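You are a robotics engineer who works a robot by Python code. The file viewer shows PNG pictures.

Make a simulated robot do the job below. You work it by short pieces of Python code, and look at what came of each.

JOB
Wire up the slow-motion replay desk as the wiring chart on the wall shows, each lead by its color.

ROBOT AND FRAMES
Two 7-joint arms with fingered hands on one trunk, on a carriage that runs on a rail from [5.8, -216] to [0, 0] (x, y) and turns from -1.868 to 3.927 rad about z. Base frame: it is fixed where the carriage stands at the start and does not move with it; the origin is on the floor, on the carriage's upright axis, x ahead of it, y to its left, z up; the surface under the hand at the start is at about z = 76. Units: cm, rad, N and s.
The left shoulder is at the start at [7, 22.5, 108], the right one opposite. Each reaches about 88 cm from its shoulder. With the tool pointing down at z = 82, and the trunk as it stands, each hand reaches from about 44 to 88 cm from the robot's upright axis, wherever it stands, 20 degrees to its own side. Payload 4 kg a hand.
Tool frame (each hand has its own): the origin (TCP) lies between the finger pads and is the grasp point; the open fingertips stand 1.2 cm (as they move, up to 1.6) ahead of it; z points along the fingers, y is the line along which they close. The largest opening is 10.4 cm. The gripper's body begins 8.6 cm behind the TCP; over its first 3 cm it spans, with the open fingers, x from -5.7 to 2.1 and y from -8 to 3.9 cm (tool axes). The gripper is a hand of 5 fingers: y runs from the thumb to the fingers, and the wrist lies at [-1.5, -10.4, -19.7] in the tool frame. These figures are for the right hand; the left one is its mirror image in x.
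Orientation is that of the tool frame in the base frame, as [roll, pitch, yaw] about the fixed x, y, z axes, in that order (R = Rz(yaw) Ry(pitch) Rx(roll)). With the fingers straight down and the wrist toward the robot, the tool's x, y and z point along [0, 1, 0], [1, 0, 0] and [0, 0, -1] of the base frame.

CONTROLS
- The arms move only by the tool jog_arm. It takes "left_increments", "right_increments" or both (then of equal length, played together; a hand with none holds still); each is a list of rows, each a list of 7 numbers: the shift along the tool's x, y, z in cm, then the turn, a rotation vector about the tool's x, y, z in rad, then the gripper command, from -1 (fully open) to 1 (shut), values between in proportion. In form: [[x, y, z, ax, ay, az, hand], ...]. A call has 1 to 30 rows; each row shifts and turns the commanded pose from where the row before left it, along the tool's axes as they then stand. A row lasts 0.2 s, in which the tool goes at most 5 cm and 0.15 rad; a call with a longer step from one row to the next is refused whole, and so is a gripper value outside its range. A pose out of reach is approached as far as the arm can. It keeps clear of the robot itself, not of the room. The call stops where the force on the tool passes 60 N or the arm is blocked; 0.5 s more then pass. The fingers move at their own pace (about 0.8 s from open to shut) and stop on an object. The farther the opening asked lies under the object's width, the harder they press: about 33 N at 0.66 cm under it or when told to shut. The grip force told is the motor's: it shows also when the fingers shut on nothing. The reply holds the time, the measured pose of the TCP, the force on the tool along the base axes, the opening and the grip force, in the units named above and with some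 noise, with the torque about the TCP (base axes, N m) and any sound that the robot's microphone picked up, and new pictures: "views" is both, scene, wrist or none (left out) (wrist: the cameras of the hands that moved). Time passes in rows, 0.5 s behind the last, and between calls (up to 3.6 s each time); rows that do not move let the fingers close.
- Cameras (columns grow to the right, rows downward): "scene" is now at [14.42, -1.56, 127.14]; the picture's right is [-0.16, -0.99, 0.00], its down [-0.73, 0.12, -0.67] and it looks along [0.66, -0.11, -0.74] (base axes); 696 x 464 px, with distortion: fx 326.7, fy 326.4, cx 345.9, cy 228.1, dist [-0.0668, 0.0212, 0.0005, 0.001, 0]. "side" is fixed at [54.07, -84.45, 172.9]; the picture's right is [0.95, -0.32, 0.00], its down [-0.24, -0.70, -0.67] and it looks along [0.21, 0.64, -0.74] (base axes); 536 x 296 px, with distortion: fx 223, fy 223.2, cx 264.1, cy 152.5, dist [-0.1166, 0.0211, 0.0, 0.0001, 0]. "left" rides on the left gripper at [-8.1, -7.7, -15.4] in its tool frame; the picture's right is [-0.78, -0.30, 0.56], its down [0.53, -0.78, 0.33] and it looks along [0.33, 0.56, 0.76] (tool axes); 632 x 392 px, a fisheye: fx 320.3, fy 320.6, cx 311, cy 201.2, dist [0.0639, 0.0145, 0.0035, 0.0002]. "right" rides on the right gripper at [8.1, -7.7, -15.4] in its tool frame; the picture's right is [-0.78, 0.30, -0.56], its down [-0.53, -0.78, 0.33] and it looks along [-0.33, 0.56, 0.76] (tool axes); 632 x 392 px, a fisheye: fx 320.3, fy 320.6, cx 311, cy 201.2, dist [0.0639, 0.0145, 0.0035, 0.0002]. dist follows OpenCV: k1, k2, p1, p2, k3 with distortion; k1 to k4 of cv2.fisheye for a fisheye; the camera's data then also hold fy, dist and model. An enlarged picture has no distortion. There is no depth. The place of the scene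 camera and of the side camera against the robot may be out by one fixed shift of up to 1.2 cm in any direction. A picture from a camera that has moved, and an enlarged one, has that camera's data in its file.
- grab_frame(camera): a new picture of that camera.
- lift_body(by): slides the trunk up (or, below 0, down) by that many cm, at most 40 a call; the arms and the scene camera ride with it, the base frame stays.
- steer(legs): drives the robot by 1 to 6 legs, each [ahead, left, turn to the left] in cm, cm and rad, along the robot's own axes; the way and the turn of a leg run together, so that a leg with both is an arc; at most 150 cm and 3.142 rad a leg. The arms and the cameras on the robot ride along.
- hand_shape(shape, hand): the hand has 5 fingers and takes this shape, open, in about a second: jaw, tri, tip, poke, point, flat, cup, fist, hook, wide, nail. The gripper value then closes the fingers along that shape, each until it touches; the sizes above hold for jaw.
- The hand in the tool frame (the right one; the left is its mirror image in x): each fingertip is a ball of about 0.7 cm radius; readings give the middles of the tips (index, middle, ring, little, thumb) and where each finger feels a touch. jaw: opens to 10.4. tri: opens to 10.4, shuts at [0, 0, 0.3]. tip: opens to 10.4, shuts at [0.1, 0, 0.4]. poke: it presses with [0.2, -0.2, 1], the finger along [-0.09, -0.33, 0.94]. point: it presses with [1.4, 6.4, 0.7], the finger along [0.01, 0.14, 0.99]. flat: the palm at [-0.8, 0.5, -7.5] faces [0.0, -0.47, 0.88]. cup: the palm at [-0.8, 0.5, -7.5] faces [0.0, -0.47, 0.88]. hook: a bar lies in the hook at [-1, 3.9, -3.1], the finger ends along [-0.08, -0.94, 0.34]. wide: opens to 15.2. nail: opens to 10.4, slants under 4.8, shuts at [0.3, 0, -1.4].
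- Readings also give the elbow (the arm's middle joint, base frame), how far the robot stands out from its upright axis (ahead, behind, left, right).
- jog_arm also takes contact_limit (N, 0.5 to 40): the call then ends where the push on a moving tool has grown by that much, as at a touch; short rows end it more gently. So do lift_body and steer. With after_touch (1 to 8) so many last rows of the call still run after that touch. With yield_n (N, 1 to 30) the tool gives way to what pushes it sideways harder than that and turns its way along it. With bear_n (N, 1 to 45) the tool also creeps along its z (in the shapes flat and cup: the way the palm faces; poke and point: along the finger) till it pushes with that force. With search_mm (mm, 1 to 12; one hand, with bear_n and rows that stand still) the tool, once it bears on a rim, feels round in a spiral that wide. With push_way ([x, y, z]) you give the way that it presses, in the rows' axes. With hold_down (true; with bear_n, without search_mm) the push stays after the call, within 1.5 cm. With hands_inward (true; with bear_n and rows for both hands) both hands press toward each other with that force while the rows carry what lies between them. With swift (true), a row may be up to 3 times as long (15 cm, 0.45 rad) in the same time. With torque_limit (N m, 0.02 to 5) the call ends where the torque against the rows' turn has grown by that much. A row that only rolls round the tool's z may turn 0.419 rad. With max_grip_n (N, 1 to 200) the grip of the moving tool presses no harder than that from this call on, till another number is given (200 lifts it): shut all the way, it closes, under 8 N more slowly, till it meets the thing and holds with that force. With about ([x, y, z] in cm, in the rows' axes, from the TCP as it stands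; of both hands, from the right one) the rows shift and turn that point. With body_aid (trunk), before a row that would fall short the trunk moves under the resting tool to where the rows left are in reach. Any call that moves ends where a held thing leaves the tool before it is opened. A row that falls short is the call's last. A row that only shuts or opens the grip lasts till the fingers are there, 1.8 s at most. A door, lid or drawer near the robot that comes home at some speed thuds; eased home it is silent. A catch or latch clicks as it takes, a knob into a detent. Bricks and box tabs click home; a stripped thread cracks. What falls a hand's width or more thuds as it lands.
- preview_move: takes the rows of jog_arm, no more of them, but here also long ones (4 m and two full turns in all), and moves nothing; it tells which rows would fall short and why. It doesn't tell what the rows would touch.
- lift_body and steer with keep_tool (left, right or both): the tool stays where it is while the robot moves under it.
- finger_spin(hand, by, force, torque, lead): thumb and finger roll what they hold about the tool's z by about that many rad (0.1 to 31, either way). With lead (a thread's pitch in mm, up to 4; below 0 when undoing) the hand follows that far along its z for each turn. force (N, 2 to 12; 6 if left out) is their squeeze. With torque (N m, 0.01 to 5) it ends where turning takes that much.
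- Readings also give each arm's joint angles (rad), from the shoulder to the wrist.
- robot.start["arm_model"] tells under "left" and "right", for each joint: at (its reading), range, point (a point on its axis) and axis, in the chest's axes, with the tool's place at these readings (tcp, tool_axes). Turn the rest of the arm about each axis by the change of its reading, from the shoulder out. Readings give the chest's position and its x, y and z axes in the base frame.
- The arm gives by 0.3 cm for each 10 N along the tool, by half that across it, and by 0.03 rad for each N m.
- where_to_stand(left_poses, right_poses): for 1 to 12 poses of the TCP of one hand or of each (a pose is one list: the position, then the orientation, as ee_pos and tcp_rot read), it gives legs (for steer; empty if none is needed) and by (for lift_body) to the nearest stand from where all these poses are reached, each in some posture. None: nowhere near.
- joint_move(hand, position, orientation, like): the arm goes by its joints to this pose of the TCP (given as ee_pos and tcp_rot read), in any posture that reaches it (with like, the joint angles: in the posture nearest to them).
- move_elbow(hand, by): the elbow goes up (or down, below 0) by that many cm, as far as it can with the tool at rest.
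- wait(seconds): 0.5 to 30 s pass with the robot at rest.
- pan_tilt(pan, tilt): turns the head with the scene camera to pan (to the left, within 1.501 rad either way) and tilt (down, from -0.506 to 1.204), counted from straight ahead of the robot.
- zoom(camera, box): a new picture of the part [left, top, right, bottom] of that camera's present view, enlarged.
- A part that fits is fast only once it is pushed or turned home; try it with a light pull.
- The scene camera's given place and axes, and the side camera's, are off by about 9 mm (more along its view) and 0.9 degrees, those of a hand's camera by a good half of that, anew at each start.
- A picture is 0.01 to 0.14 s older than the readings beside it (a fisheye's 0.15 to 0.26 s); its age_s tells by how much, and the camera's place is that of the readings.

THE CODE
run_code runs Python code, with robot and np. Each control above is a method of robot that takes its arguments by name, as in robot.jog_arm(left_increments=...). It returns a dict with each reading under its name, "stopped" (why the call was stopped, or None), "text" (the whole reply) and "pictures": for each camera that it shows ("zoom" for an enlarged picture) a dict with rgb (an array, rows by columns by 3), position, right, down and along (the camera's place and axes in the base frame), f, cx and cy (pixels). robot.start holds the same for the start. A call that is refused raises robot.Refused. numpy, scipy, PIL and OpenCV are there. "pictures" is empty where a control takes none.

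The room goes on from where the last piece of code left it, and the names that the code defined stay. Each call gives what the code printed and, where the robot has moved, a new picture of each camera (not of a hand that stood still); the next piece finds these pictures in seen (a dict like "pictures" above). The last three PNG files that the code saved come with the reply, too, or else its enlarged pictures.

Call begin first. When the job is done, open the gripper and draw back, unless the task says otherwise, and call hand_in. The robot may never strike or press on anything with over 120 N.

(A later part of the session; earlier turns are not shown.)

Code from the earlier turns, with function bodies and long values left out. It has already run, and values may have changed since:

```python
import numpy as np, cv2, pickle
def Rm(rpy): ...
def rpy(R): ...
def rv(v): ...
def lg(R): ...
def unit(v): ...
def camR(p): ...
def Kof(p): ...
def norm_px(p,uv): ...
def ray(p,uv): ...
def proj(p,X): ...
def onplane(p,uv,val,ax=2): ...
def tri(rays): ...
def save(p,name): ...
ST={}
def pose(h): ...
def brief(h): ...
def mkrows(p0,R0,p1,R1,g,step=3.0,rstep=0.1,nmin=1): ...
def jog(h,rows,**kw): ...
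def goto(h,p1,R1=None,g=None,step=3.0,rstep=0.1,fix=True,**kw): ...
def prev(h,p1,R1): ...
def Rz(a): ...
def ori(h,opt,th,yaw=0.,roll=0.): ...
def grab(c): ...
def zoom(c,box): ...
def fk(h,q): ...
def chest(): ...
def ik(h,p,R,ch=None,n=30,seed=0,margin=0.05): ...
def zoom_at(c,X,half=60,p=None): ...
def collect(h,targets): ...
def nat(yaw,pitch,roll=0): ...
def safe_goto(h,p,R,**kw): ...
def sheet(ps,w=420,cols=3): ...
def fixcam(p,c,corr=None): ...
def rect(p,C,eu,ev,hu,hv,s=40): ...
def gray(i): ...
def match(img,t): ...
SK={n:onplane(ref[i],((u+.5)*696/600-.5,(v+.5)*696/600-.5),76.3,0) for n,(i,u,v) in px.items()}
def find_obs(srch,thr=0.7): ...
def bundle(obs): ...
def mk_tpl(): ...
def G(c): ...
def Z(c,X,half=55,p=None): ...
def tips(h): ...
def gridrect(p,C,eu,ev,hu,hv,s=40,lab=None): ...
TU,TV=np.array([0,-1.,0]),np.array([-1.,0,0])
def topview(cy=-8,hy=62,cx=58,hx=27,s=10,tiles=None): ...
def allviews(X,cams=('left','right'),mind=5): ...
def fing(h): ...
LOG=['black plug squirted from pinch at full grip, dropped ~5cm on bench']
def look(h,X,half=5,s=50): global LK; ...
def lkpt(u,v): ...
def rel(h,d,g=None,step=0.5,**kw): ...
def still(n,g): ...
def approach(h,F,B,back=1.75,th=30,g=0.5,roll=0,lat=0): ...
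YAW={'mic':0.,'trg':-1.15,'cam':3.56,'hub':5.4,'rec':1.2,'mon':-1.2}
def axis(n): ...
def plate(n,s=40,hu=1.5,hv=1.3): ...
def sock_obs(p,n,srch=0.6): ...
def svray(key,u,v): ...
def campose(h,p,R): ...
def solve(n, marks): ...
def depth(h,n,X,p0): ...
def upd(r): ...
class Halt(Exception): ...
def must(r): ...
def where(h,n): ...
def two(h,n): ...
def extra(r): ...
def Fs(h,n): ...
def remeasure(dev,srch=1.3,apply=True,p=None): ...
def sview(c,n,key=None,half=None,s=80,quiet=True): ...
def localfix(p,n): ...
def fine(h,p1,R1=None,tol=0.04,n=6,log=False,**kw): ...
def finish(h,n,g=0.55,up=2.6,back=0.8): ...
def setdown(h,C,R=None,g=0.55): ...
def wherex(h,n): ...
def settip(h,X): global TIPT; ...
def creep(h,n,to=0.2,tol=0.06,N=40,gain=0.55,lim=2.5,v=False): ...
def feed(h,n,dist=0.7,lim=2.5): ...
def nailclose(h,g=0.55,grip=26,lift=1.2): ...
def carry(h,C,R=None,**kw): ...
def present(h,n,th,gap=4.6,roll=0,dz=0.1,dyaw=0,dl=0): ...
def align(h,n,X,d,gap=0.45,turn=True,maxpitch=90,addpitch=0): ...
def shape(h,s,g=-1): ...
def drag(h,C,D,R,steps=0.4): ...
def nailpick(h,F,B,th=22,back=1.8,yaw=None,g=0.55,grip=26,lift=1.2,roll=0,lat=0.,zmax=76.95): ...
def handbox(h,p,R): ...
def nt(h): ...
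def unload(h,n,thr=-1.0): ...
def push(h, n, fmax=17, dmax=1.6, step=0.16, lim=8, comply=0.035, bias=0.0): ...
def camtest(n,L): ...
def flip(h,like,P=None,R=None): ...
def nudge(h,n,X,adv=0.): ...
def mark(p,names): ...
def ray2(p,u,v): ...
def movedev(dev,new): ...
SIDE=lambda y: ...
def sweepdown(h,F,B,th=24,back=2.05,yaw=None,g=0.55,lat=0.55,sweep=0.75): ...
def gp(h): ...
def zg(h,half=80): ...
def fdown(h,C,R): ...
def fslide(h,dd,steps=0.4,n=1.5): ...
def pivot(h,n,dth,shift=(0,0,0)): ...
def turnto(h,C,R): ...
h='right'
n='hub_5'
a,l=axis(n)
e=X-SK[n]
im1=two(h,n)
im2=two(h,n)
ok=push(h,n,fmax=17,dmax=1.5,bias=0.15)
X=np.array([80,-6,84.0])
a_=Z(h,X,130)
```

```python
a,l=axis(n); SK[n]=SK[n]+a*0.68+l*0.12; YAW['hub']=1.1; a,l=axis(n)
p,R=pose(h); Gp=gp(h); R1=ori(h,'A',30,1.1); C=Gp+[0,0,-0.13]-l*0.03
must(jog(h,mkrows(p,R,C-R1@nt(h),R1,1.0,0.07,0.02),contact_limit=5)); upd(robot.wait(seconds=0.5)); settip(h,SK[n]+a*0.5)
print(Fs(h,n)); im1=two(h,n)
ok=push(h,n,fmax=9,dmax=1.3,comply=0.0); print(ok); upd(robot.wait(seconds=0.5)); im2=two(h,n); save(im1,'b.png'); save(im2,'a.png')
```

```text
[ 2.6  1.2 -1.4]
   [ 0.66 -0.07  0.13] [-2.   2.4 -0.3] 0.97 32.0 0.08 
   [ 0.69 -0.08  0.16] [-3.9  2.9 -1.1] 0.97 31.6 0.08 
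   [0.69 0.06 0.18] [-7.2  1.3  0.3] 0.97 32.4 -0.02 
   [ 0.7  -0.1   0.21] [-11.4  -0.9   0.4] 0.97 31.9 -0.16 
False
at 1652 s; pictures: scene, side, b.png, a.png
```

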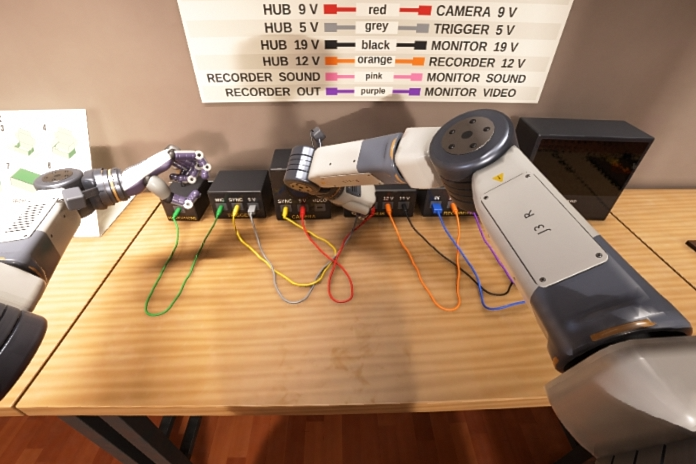

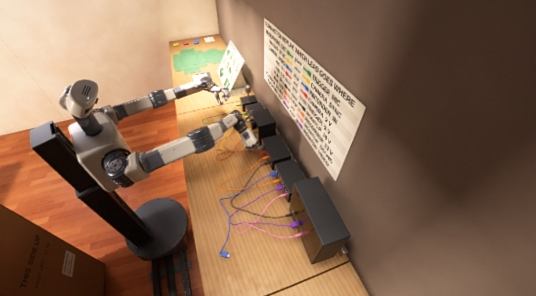

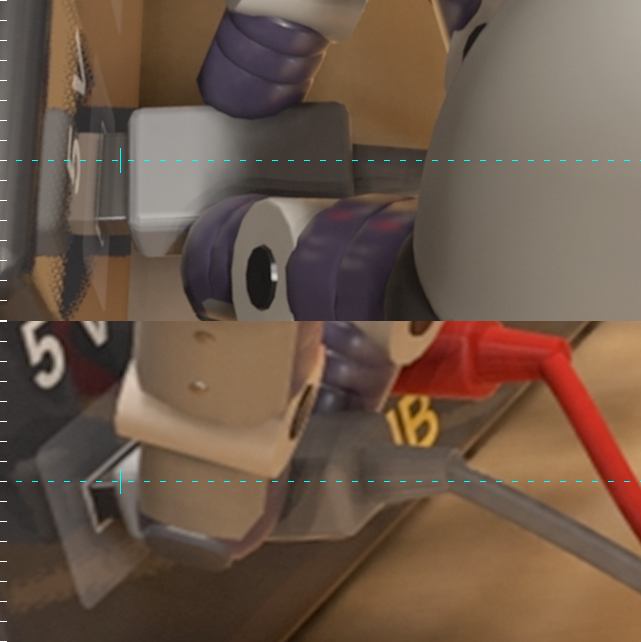

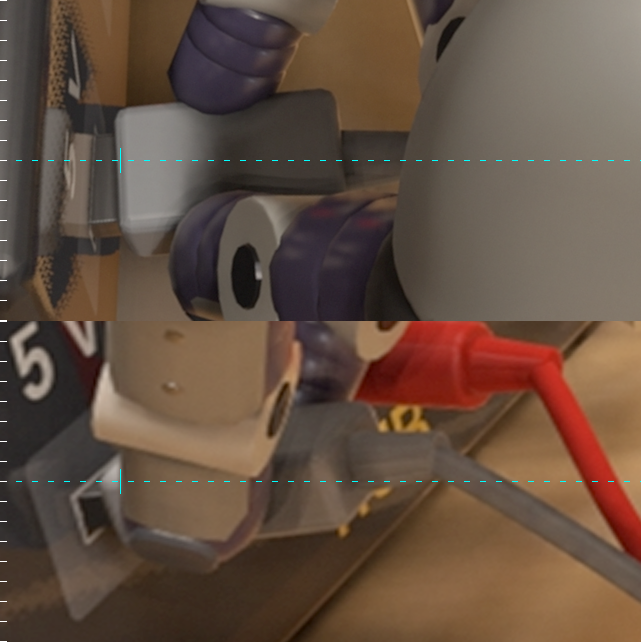

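```python
unload(h,n); jog(h,still(3,0.6)); upd(robot.wait(seconds=0.5)); im1=two(h,n); print(gp(h)-SK[n])
must(rel(h,-a*0.3+[0,0,-0.45],step=0.15,contact_limit=4)); upd(robot.wait(seconds=0.5)); im2=two(h,n); print(gp(h)-SK[n]); save(im1,'b.png'); save(im2,'a.png')
```

```text
unloaded [ 0.5  -0.06  0.04] [ 2.3  1.3 -1.2] [0.08, 1.27, 0.48] [0.2, -1.18, 0.21] touch=[[0.07, 0.93, 0.49], None, None, None, [0.2, -0.89, 0.26]]
[-1.937  0.231  0.593]
[-2.337  0.071  0.163]
at 1664 s; pictures: scene, right, side, b.png, a.png
```

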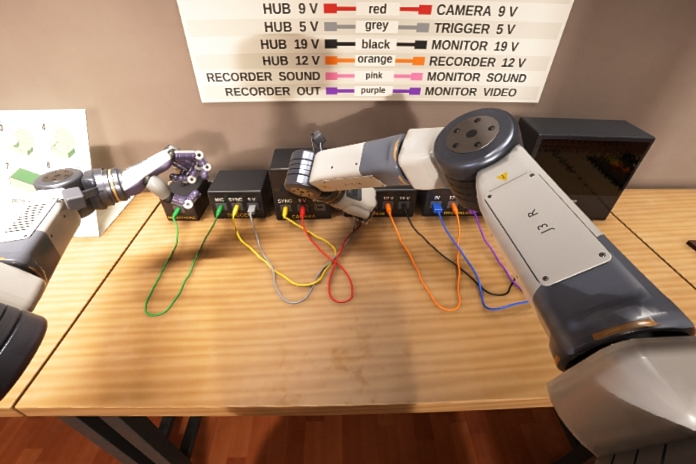

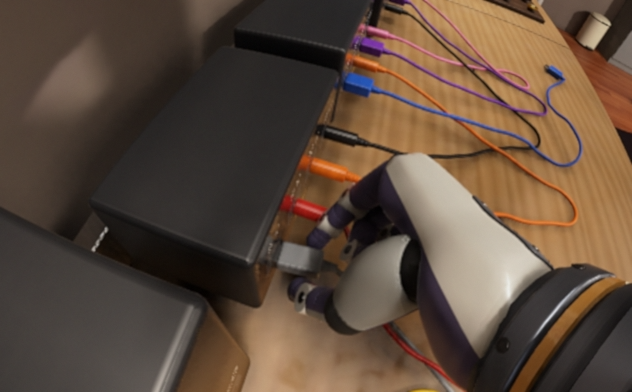

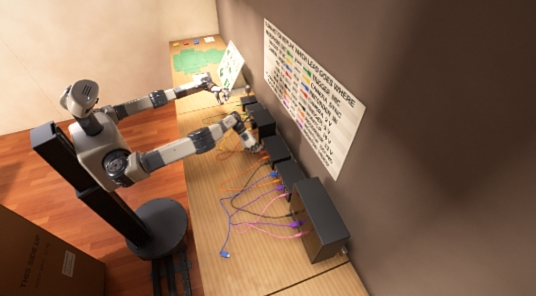

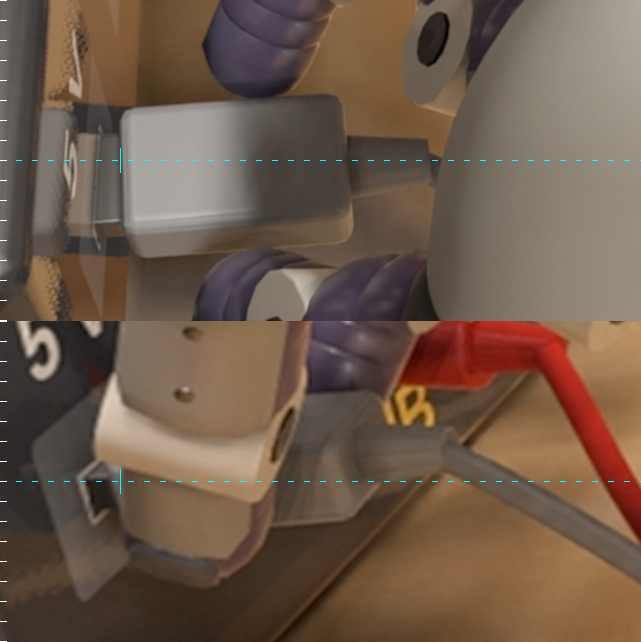

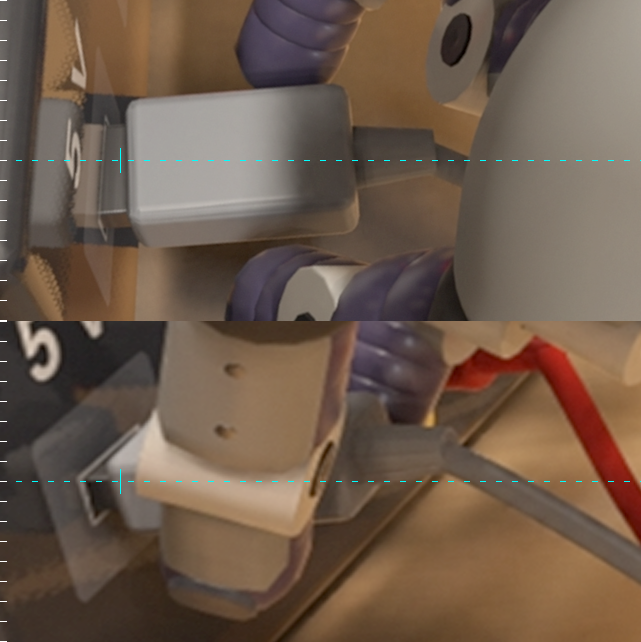

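```python
jog(h,still(8,1.0),max_grip_n=8); jog(h,still(4,1.0),max_grip_n=32); print(fing(h),Fs(h,n))
rel(h,[0,0,-0.22]+l*0.03,step=0.07); upd(robot.wait(seconds=0.5)); print(gp(h)-SK[n],Fs(h,n)); settip(h,SK[n]+a*0.5); two(h,n)
```

```text
[0.05, 1.37, 0.36] [0.0, -1.22, 0.1] touch=[[0.1, 0.95, 0.35], None, None, None, [0.03, -0.8, 0.19]] [ 1.8  0.1 -0.5]
[-2.186  0.221 -0.007] [ 1.  -0.7  1.6]
at 1668 s; pictures: scene, right, side, a.png
```

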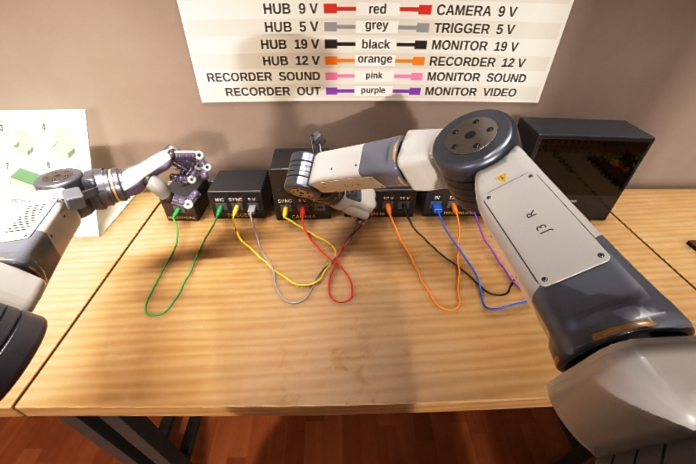

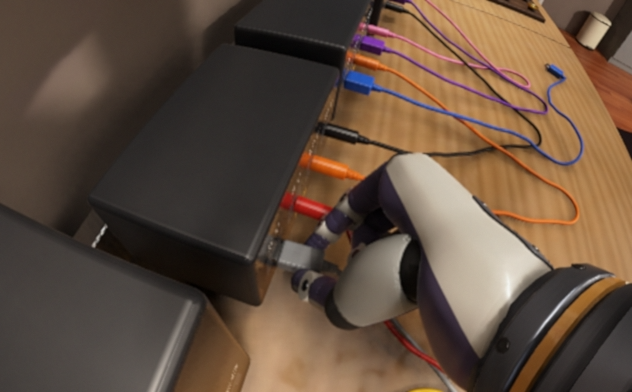

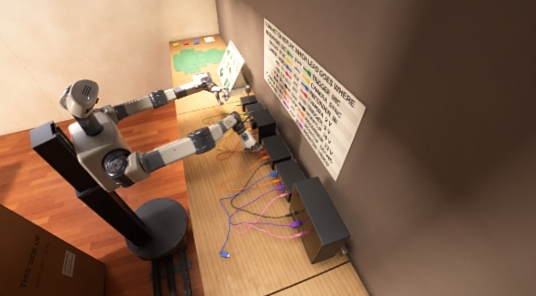

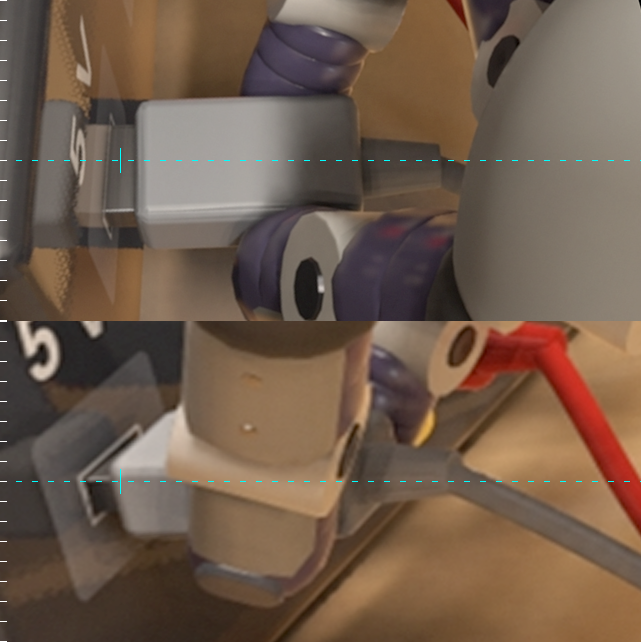

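```python
rel(h,l*0.04,step=0.07)
ok=push(h,n,fmax=15,dmax=1.4,comply=0.0); print(ok); upd(robot.wait(seconds=0.5)); two(h,n)
```

```text
[0.55 0.   0.03] [-2.7  0.1  1. ] 1.18 31.8 0.0 
   [ 0.54 -0.05 -0.05] [-5.  -1.6  1.3] 1.18 32.2 -0.13 
   [ 0.59  0.12 -0.16] [-8.8 -1.4  0.1] 1.2 31.7 -0.04 
   [ 0.63  0.12 -0.2 ] [-10.1  -1.4   0.7] 1.2 32.1 -0.04 
   [ 0.97  0.07 -0.14] [-11.4  -1.1   0.4] 1.2 32.0 -0.01 heard: snap
True
at 1676 s; pictures: scene, right, side, a.png
```

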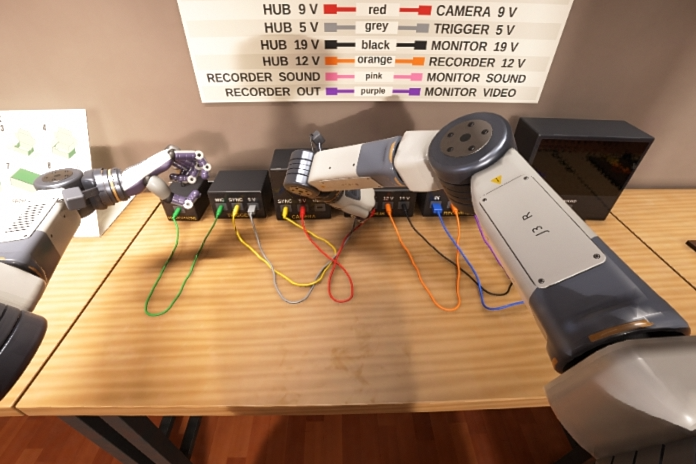

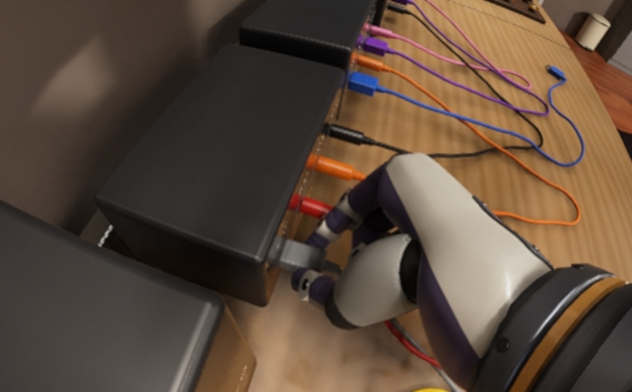

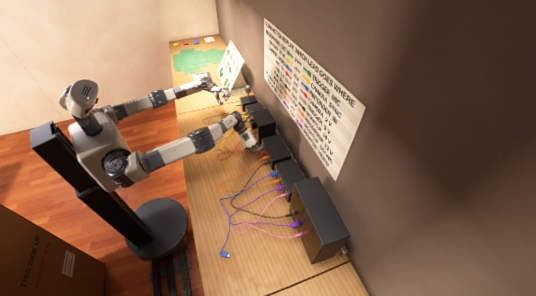

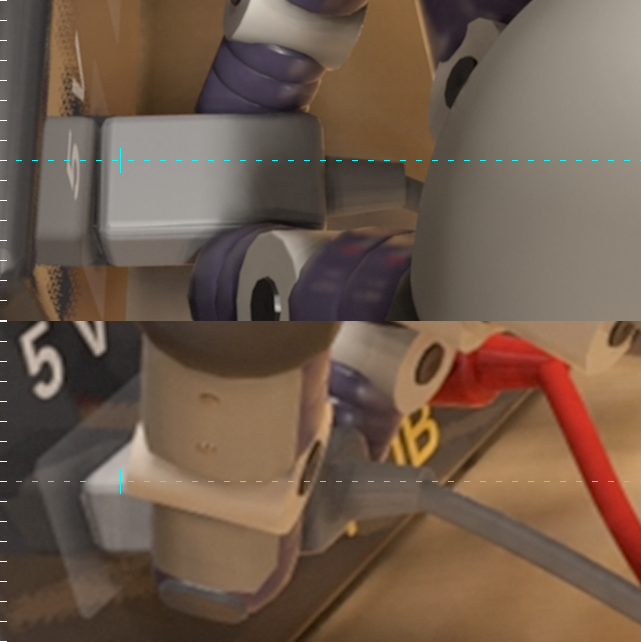

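```python
finish(h,n,g=0.55,back=1.5,up=3.2)
LOG.append('hub left end slid back another ~7mm at the grey plug')
must(rel(h,[-8,0,6],step=1.2))
print(safe_goto(h,[55,-28,92],ori(h,'A',28,5),g=0.44,step=2.5,fix=False)); print(ST['right_joint angles'],ST['right_elbow'])
for P,yw in (([43,-51,84],-10),([46,-52,77.3],-20),([46,-52,77.3],0),([46,-52,77.3],-40)): print(P,yw,prev(h,P,ori(h,'A',30,yw))['text'].split('\n')[0][:200])
r=upd(robot.pan_tilt(pan=-1.0,tilt=0.8))
```

```text
pull test [ 0.63  0.1  -0.36] [2.6 1.7 3.5] 
right p=[78.34 -0.04 79.85] rpy=[-3.141 -0.525  0.022] F=[0.2, 0.1, -1.0] w=2.47 g=0.0 stop=None
SKIP [55, -28, 92] right hand would fall short: row 7 (row 7: joint 3, 6 at its end (1 is at the shoulder); short by 0.8 cm and 0.0 rad; another posture of the arm reaches the last pose; with body_aid the robot looks for a place from which the rows are in reach)
False
[1.969, 0.476, -2.14, 1.538, -1.782, 1.777, -0.061] [47.96, -19.26, 115.35]
[43, -51, 84] -10 right hand would fall short: row 8, 9, 10, 11, 12, 13 (row 8: joint 3, 6 at its end (1 is at the shoulder); short by 2.3 cm and 0.0 rad; another posture of the arm reaches the last pose; with body_aid
[46, -52, 77.3] -20 every row is in reach
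[46, -52, 77.3] 0 every row is in reach
[46, -52, 77.3] -40 right hand would fall short: row 10 (row 10: joint 3, 6 at its end (1 is at the shoulder); short by 4.2 cm and 0.052 rad; another posture of the arm reaches the last pose; with body_aid the robot look
at 1692 s; pictures: scene, right, side
```

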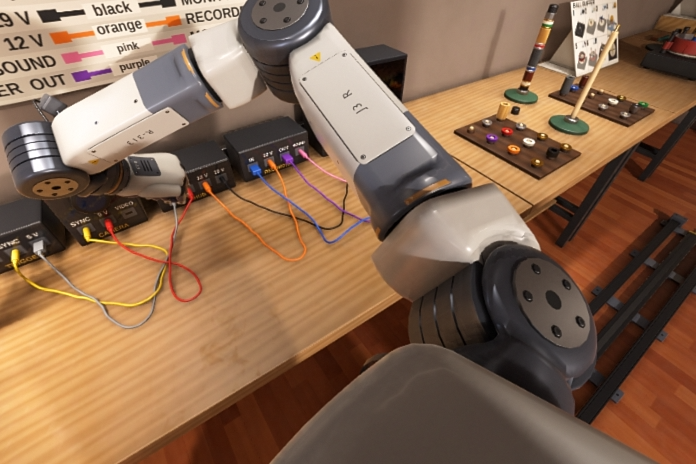

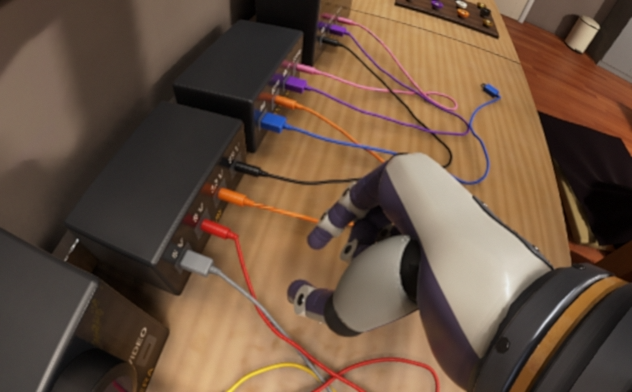

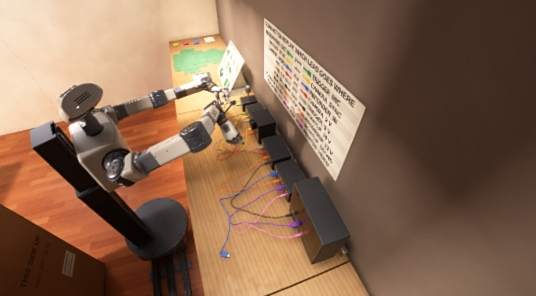

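```python
r=upd(robot.pan_tilt(pan=-0.42,tilt=0.7))
for P,th,yw in (([62,-20,86],28,15),([53,-40,85],28,15),([43.5,-52,83.5],28,5)):
    ok=safe_goto(h,P,ori(h,'A',th,yw),g=0.44,step=2.5,fix=False); print(ok,ST['right_joint angles'],ST['right_elbow'])
    if not ok: break
upd(robot.wait(seconds=0.5)); save(look(h,[46.5,-52,77.2],5,50),'a.png')
```

```text
True [2.101, 1.229, -2.246, 2.18, -2.213, 1.731, -0.333] [39.07, -41.82, 109.68]
True [1.986, 2.131, -1.941, 2.354, -2.506, 1.567, -1.052] [14.08, -51.13, 97.47]
True [1.777, 2.519, -1.773, 2.318, -2.482, 1.312, -1.196] [0.44, -47.82, 98.96]
at 1700 s; pictures: scene, right, side, a.png
```

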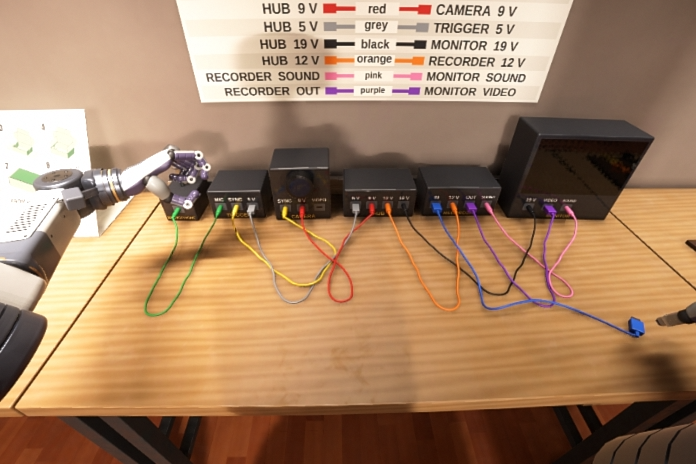

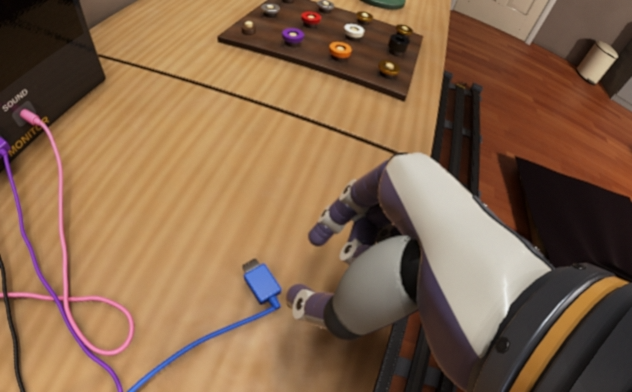

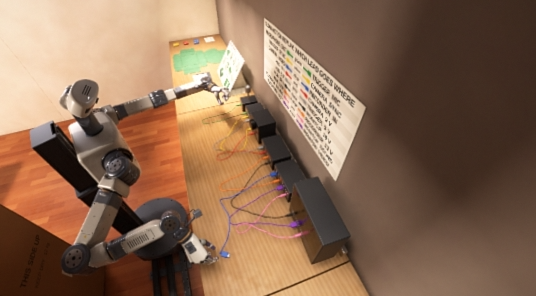

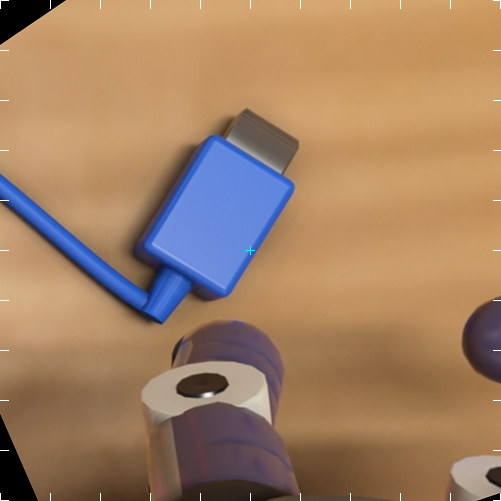

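```python
F=lkpt(255,159); B=lkpt(184,272); print(F,B)
d=unit((F-B)*[1,1,0]); C=F-1.8*d
for yw in (-32,-27,-22):
    R=ori(h,'A',30,yw); t=prev(h,np.array([C[0],C[1],79.8])-R@nt(h),R)['text'].split('\n')[0]; print(yw,t[:160])
    if t.startswith('every row'): break
else: raise Halt('no reach')
C=nailpick(h,F,B,th=30,back=1.8,yaw=yw,g=0.44,lat=0.0,zmax=77.1); upd(robot.wait(seconds=0.5)); zg(h,90); print(ST['right_joint angles'],ST['right_elbow'])
```

```text
[ 48.32 -52.1   77.2 ] [ 46.06 -50.68  77.2 ]
-32 every row is in reach
yaw -32.1 down [76.899 76.959] [[0.12, 0.96, 0.29], None, None, None, [-0.11, -1.31, 0.43]]
2.16 [0.05, 1.48, 0.3] [0.09, -1.68, 0.22] touch=[[0.11, 1.04, 0.34], None, None, None, [-0.02, -1.37, 0.57]]
right p=[ 46.57 -51.1   78.26] rpy=[-3.134 -0.526 -0.563] F=[-0.6, 0.2, -1.1] w=1.86 g=12.1 stop=None [0.02, 1.41, 0.43] [0.0, -1.65, 0.22] touch=[[-0.09, 1.04, 0.41], None, None, None, [0.04, -1.15, 0.17]]
[1.47, 2.009, -1.848, 2.171, -2.409, 1.717, -0.164] [16.63, -51.79, 105.2]
at 1711 s; pictures: scene, right, side, a.png
```

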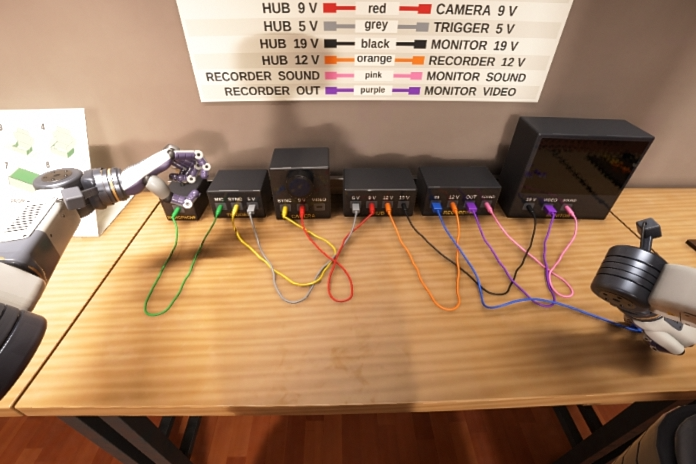

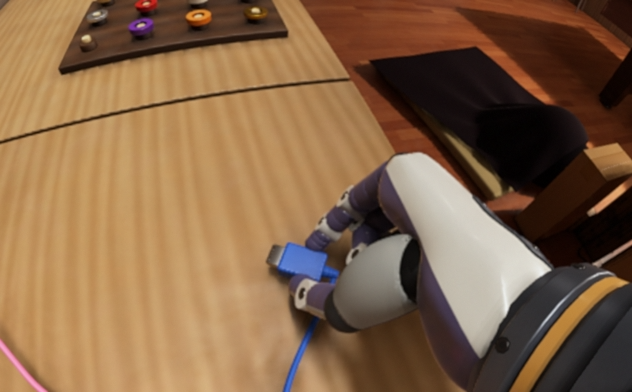

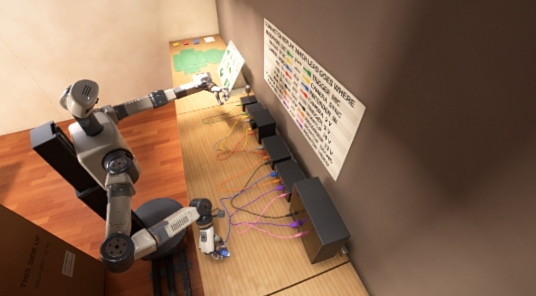

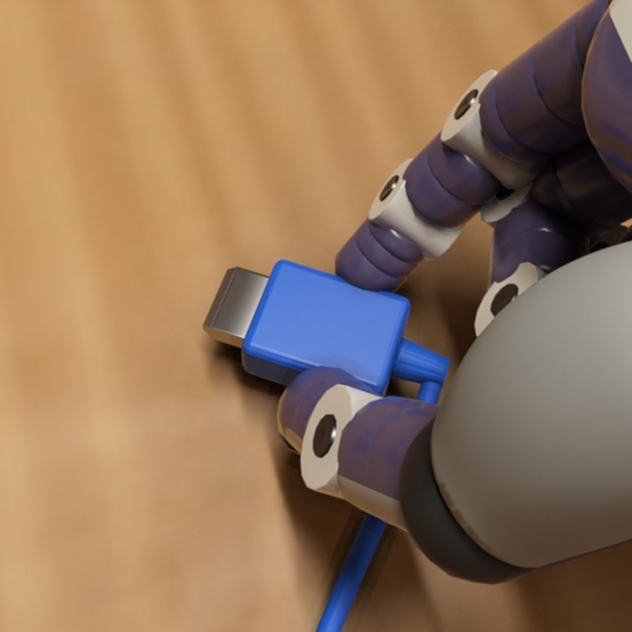

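```python
n='cam_vid'
turnto(h,[48,-50,82],ori(h,'A',30,-15)); turnto(h,[52,-38,86],ori(h,'A',30,10)); print(brief(h),ST['right_elbow'])
turnto(h,[57,-22,86],ori(h,'A',30,15)); print(brief(h),ST['right_elbow'])
print(prev(h,[78.3,8.65,80.4],ori(h,'A',30,3.5))['text'].split('\n')[0][:250])
```

```text
right p=[ 51.83 -37.96  86.13] rpy=[ 3.141 -0.519  0.17 ] F=[-0.2, -0.2, -0.5] w=1.86 g=11.8 stop=None [16.16, -51.92, 105.87]
right p=[ 56.87 -22.01  86.24] rpy=[ 3.14  -0.526  0.261] F=[-0.1, -0.9, 0.2] w=1.86 g=11.7 stop=None [34.72, -45.78, 103.92]
every row is in reach
at 1719 s; pictures: scene, right, side
```

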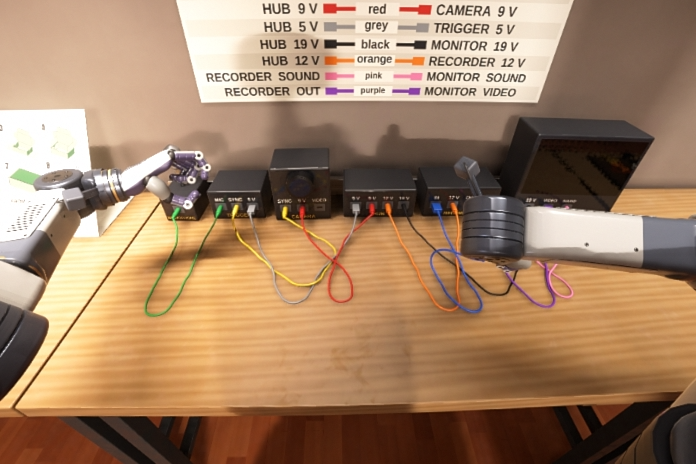

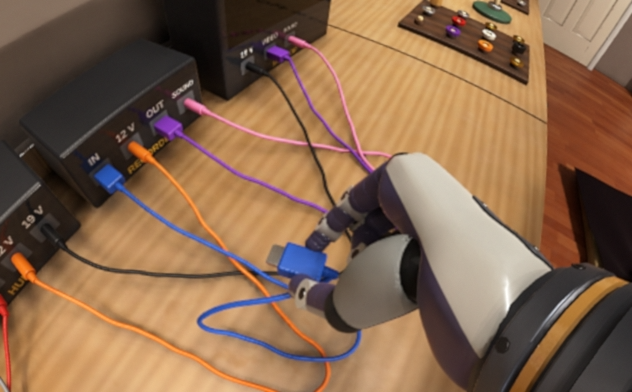

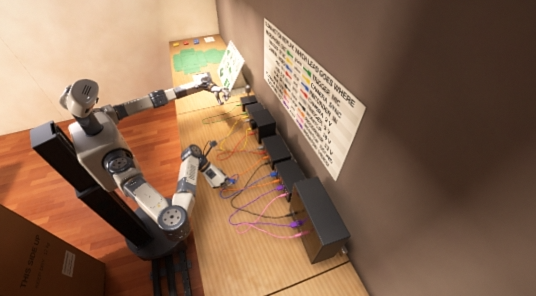

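```python
print(safe_goto('left',[64,42,95],nat(-60,50,-22),step=2.5,fix=False),ST['left_elbow'])
turnto(h,[62,-5,86],ori(h,'A',30,10)); turnto(h,[70,8,83],ori(h,'A',31,3.5)); print(brief(h),fing(h),ST['right_joint angles'])
upd(robot.wait(seconds=0.5)); im0=sview(h,n)
present(h,n,31,gap=4.9,dz=0.3); print(ST['right_joint angles'],ST['right_elbow'])
upd(robot.wait(seconds=0.5)); save(im0,'b.png'); two(h,n)
```

```text
SKIP [64, 42, 95] left hand would fall short: row 1, 2, 3 (row 1: the arm is stretched; short by 3.7 cm and 0.0 rad; no clear posture reaches the last pose from here; it does with the tool turned by [0.297, -0.209, 0.367] rad about the base axes; with body_aid the robot looks for a place from which the rows are in reach)
False [28.05, 37.77, 100.64]
right p=[69.97  7.93 83.23] rpy=[ 3.139 -0.539  0.06 ] F=[-0.2, -0.1, -0.2] w=1.82 g=12.1 stop=None [0.12, 1.39, 0.39] [0.09, -1.62, 0.23] touch=[[0.09, 1.04, 0.38], None, None, None, [0.14, -1.08, 0.34]] [1.731, 0.283, -2.004, 1.274, -1.922, 1.789, -0.084]
right p=[74.53  8.54 80.4 ] rpy=[ 3.14  -0.539  0.067] F=[-0.6, 0.2, 0.1] w=1.82 g=11.1 stop=None [0.12, 1.39, 0.39] [0.09, -1.62, 0.23] touch=[[0.16, 0.97, 0.44], None, None, None, [0.17, -1.09, 0.25]]
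[1.649, 0.204, -2.028, 1.009, -1.962, 1.676, -0.222] [48.18, -9.11, 106.12]
at 1728 s; pictures: scene, right, side, b.png, a.png
```

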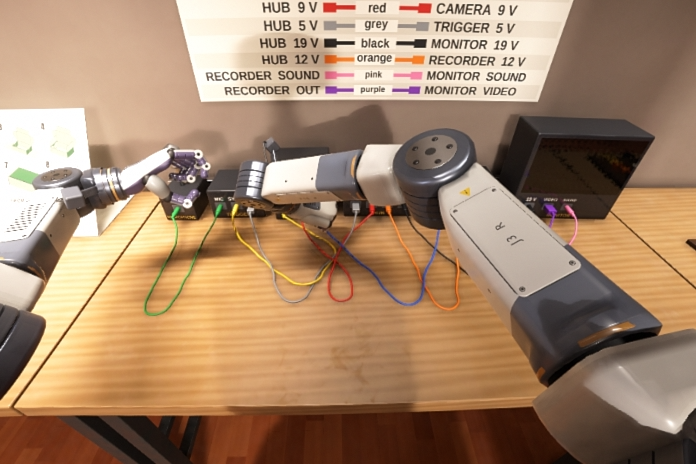

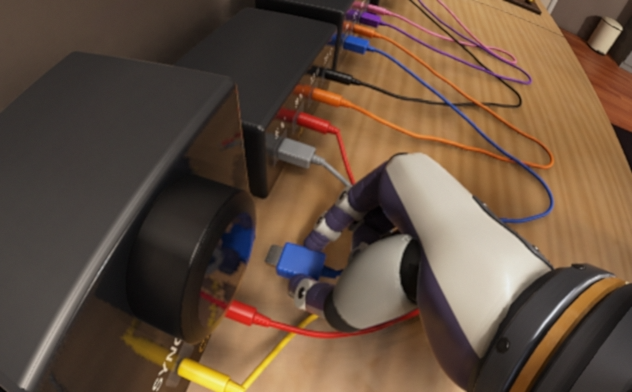

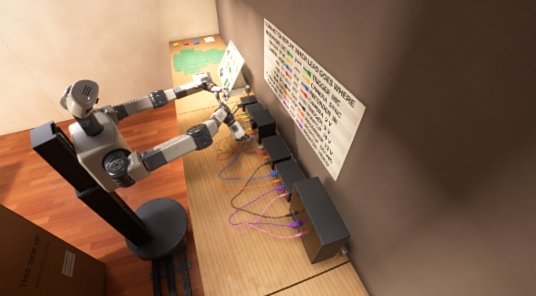

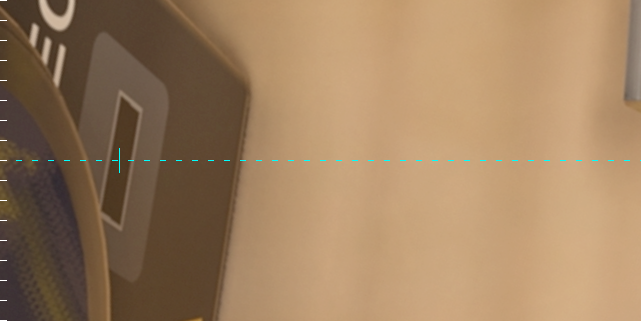

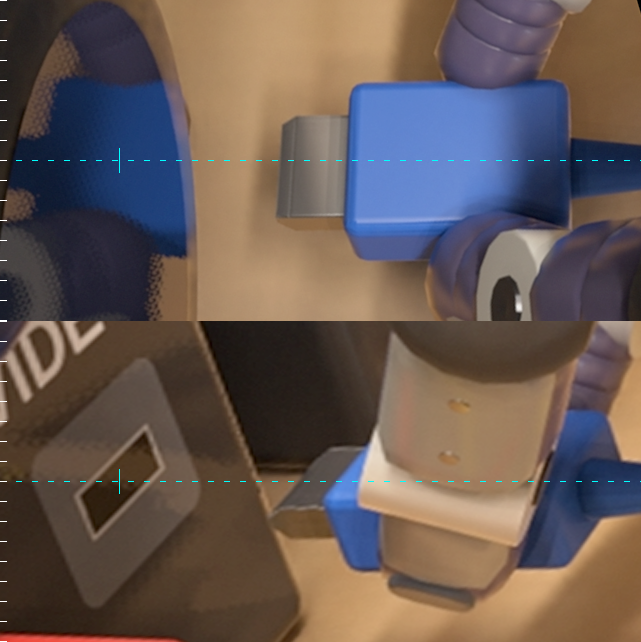

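```python
X,d=solve(n,{'right':((108,168),(279,173),(638,168)),'left':((120,161),(300,171),(638,167))})
pl,Rl=pose('left'); print(safe_goto('left',pl+[-5,5,0],Rl,step=1.5,fix=False),np.array(tips('left')).round(1)[[0,4]])
align(h,n,X,d,gap=0.7); upd(robot.wait(seconds=0.5)); two(h,n)
```

```text
tip along -2.13 left 0.01 up -0.15 | yaw 0.6 pitch -0.4 res [0.04 0.04]
True [[61.4 34.  96.4]
 [59.2 35.8 93.8]]
[-0.51 -0.12 -0.02] right p=[76.15  8.52 80.53] rpy=[ 3.139 -0.546  0.059] F=[0.0, 0.1, -0.5] w=1.72 g=11.3 stop=None
at 1731 s; pictures: scene, right, left, side, a.png
```

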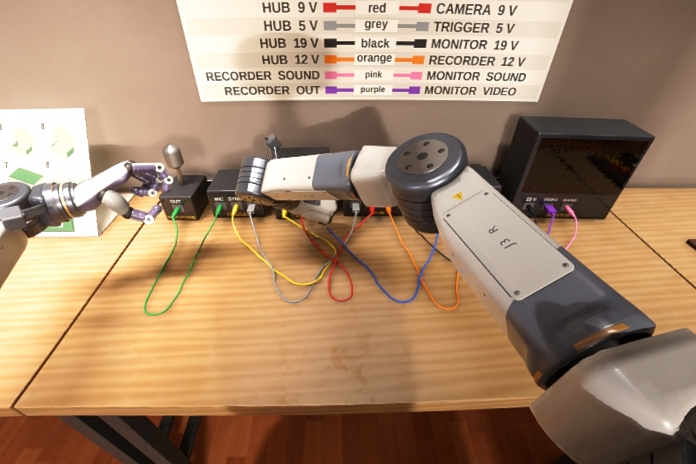

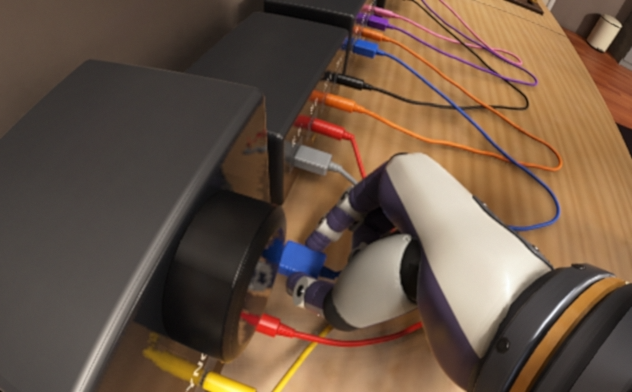

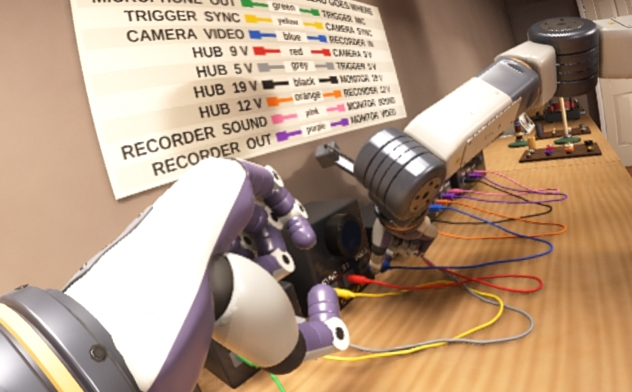

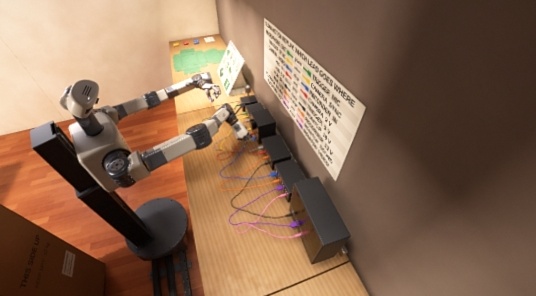

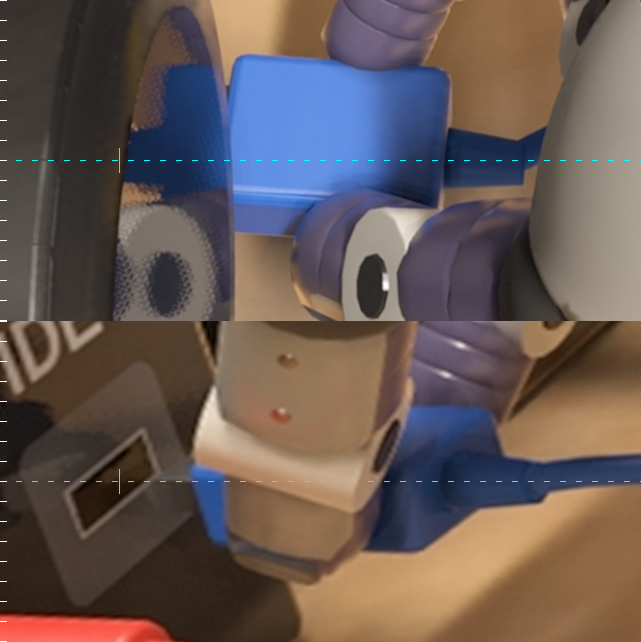

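```python
def bright(c,n,half=None,gam=0.5,s=130):
    a,l=axis(n); im=sview(c,n,half=half,s=s); return (255*(im/255.)**(gam/0.75)).astype(np.uint8)
print(brief(h),fing(h))
i1=bright('left',n); i2=bright('right',n,gam=0.7); save(np.vstack([i2,i1]),'a.png'); print(i1.shape)
```

```text
right p=[76.14  8.53 80.51] rpy=[ 3.139 -0.548  0.059] F=[-0.9, 0.1, 0.4] w=1.7 g=11.9 stop=None [0.02, 1.44, 0.37] [0.24, -1.57, 0.35] touch=[[0.1, 1.05, 0.41], None, None, None, [0.19, -0.97, 0.29]]
(521, 1041, 3)
at 1731 s; pictures: a.png
```

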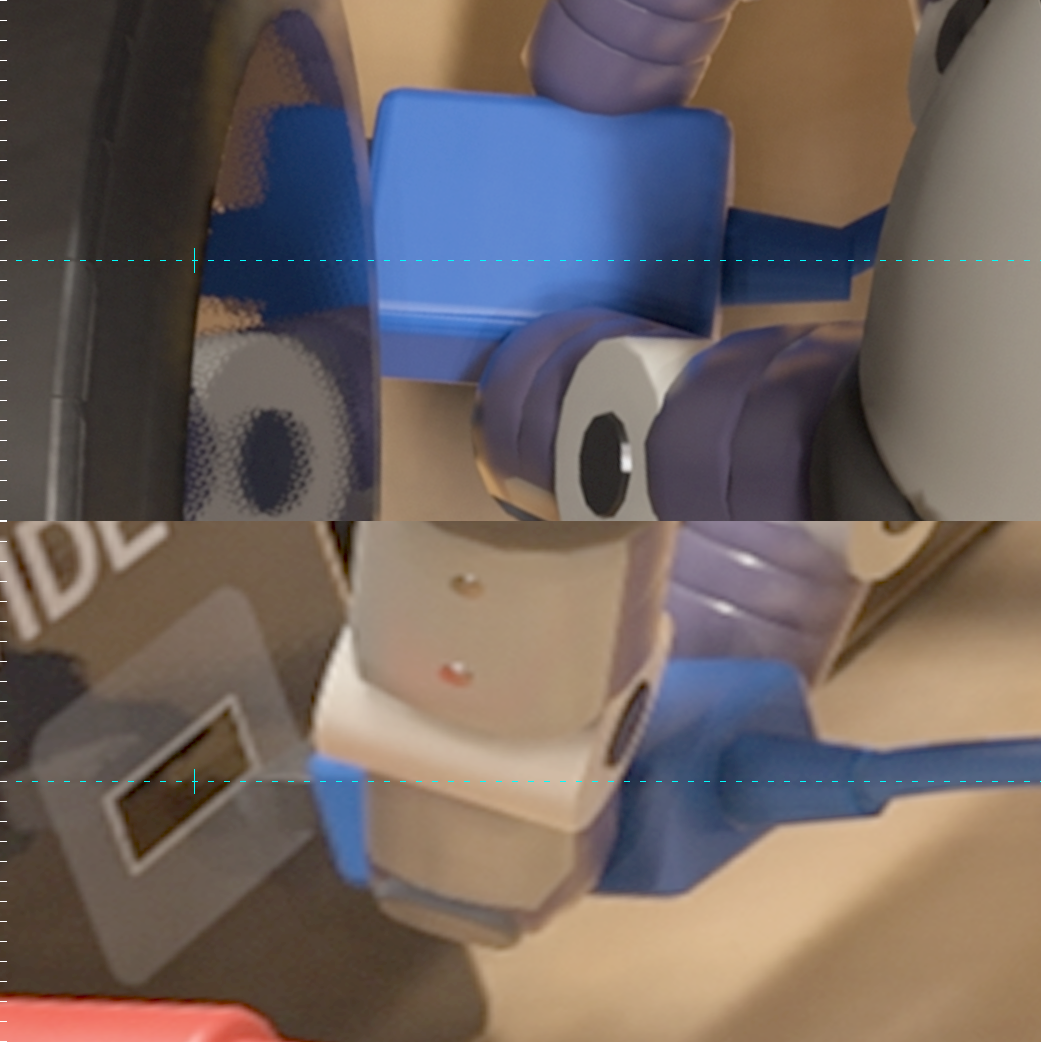

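```python
X,d=solve(n,{'right':((175,273),(265,226),(850,265)),'left':((184,263),(278,231),(885,260))})
align(h,n,X,d,gap=0.7); upd(robot.wait(seconds=0.7))
i1=bright('left',n); i2=bright('right',n,gam=0.7); save(np.vstack([i2,i1]),'a.png'); print(fing(h))
```

```text
tip along -0.65 left -0.36 up 0.07 | yaw -3.8 pitch 0.9 res [0.05 0.05]
[-0.9  -0.15 -0.06] right p=[75.88  8.55 80.43] rpy=[ 3.14  -0.531  0.12 ] F=[0.2, -0.4, 0.0] w=1.7 g=11.6 stop=None
[0.02, 1.44, 0.37] [0.02, -1.46, 0.19] touch=[[0.02, 1.17, 0.34], None, None, None, [0.08, -1.03, 0.28]]
at 1733 s; pictures: scene, right, side, a.png
```

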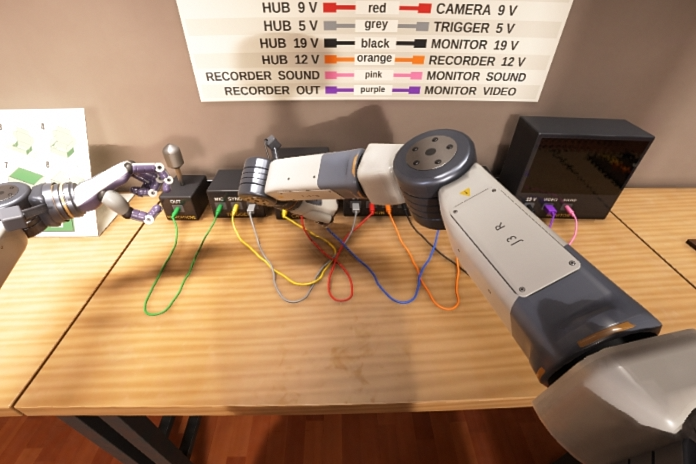

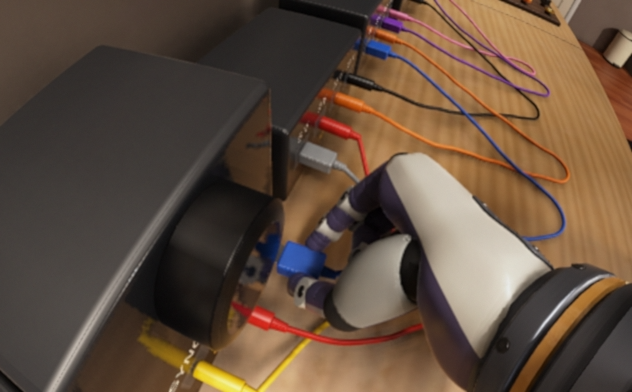

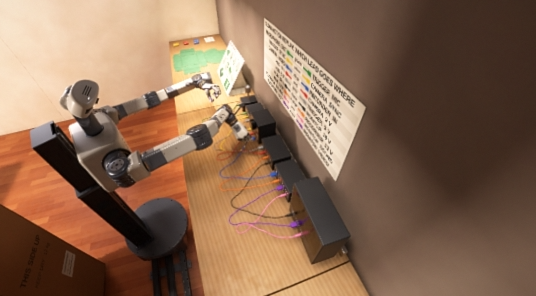

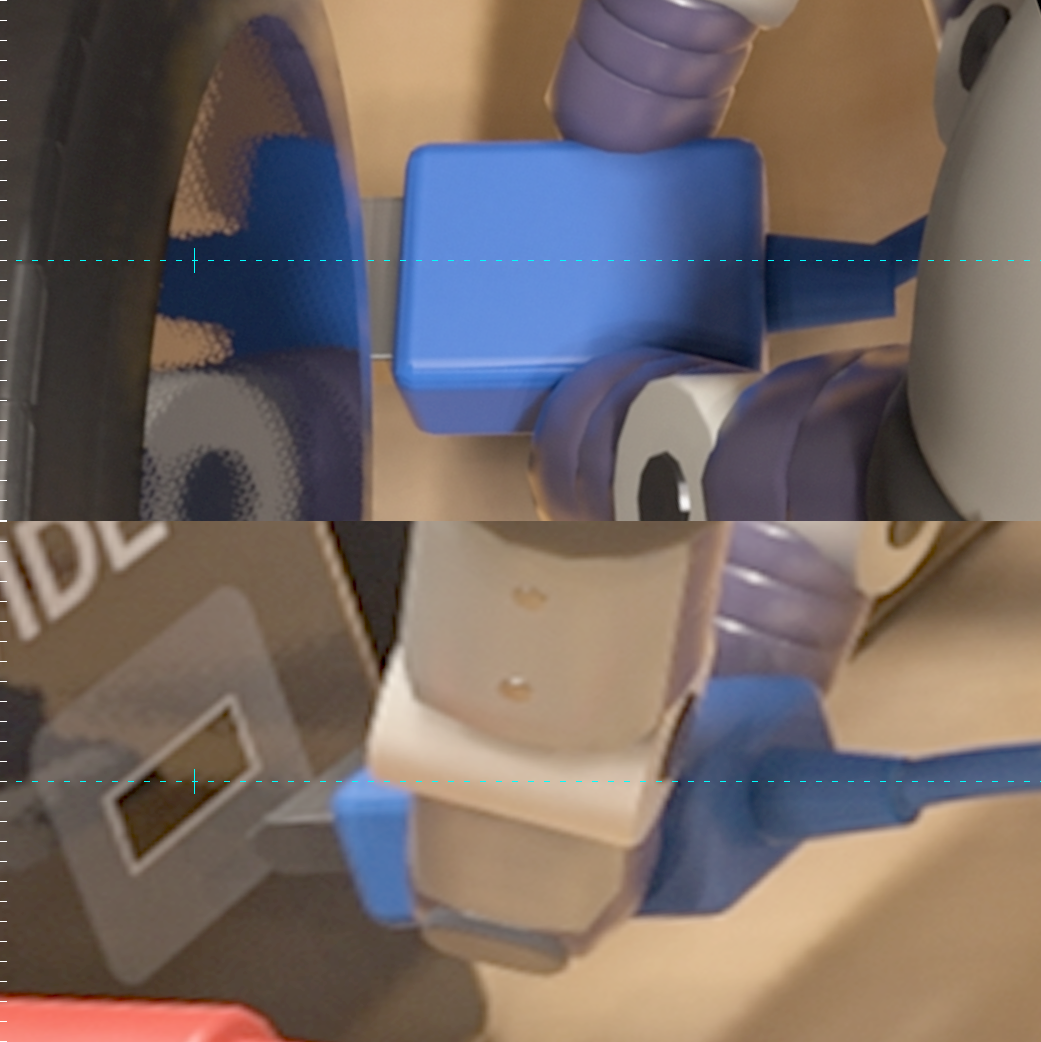

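```python
X,d=solve(n,{'right':((175,273),(290,290),(892,280)),'left':((184,263),(312,286),(915,270))})
a,l=axis(n); e=X-SK[n]; settip(h,X); rel(h,-0.8*(e-a*(e@a))+a*0.55,step=0.2); upd(robot.wait(seconds=0.7))
i1=bright('left',n); i2=bright('right',n,gam=0.7); save(np.vstack([i2,i1]),'a.png'); print(fing(h))
```

```text
tip along -0.88 left 0.07 up -0.17 | yaw 0.3 pitch -1.6 res [0.04 0.04]
[0.06, 1.37, 0.39] [0.12, -1.6, 0.3] touch=[[0.07, 0.97, 0.39], None, None, None, [0.06, -1.1, 0.29]]
at 1734 s; pictures: scene, right, side, a.png
```

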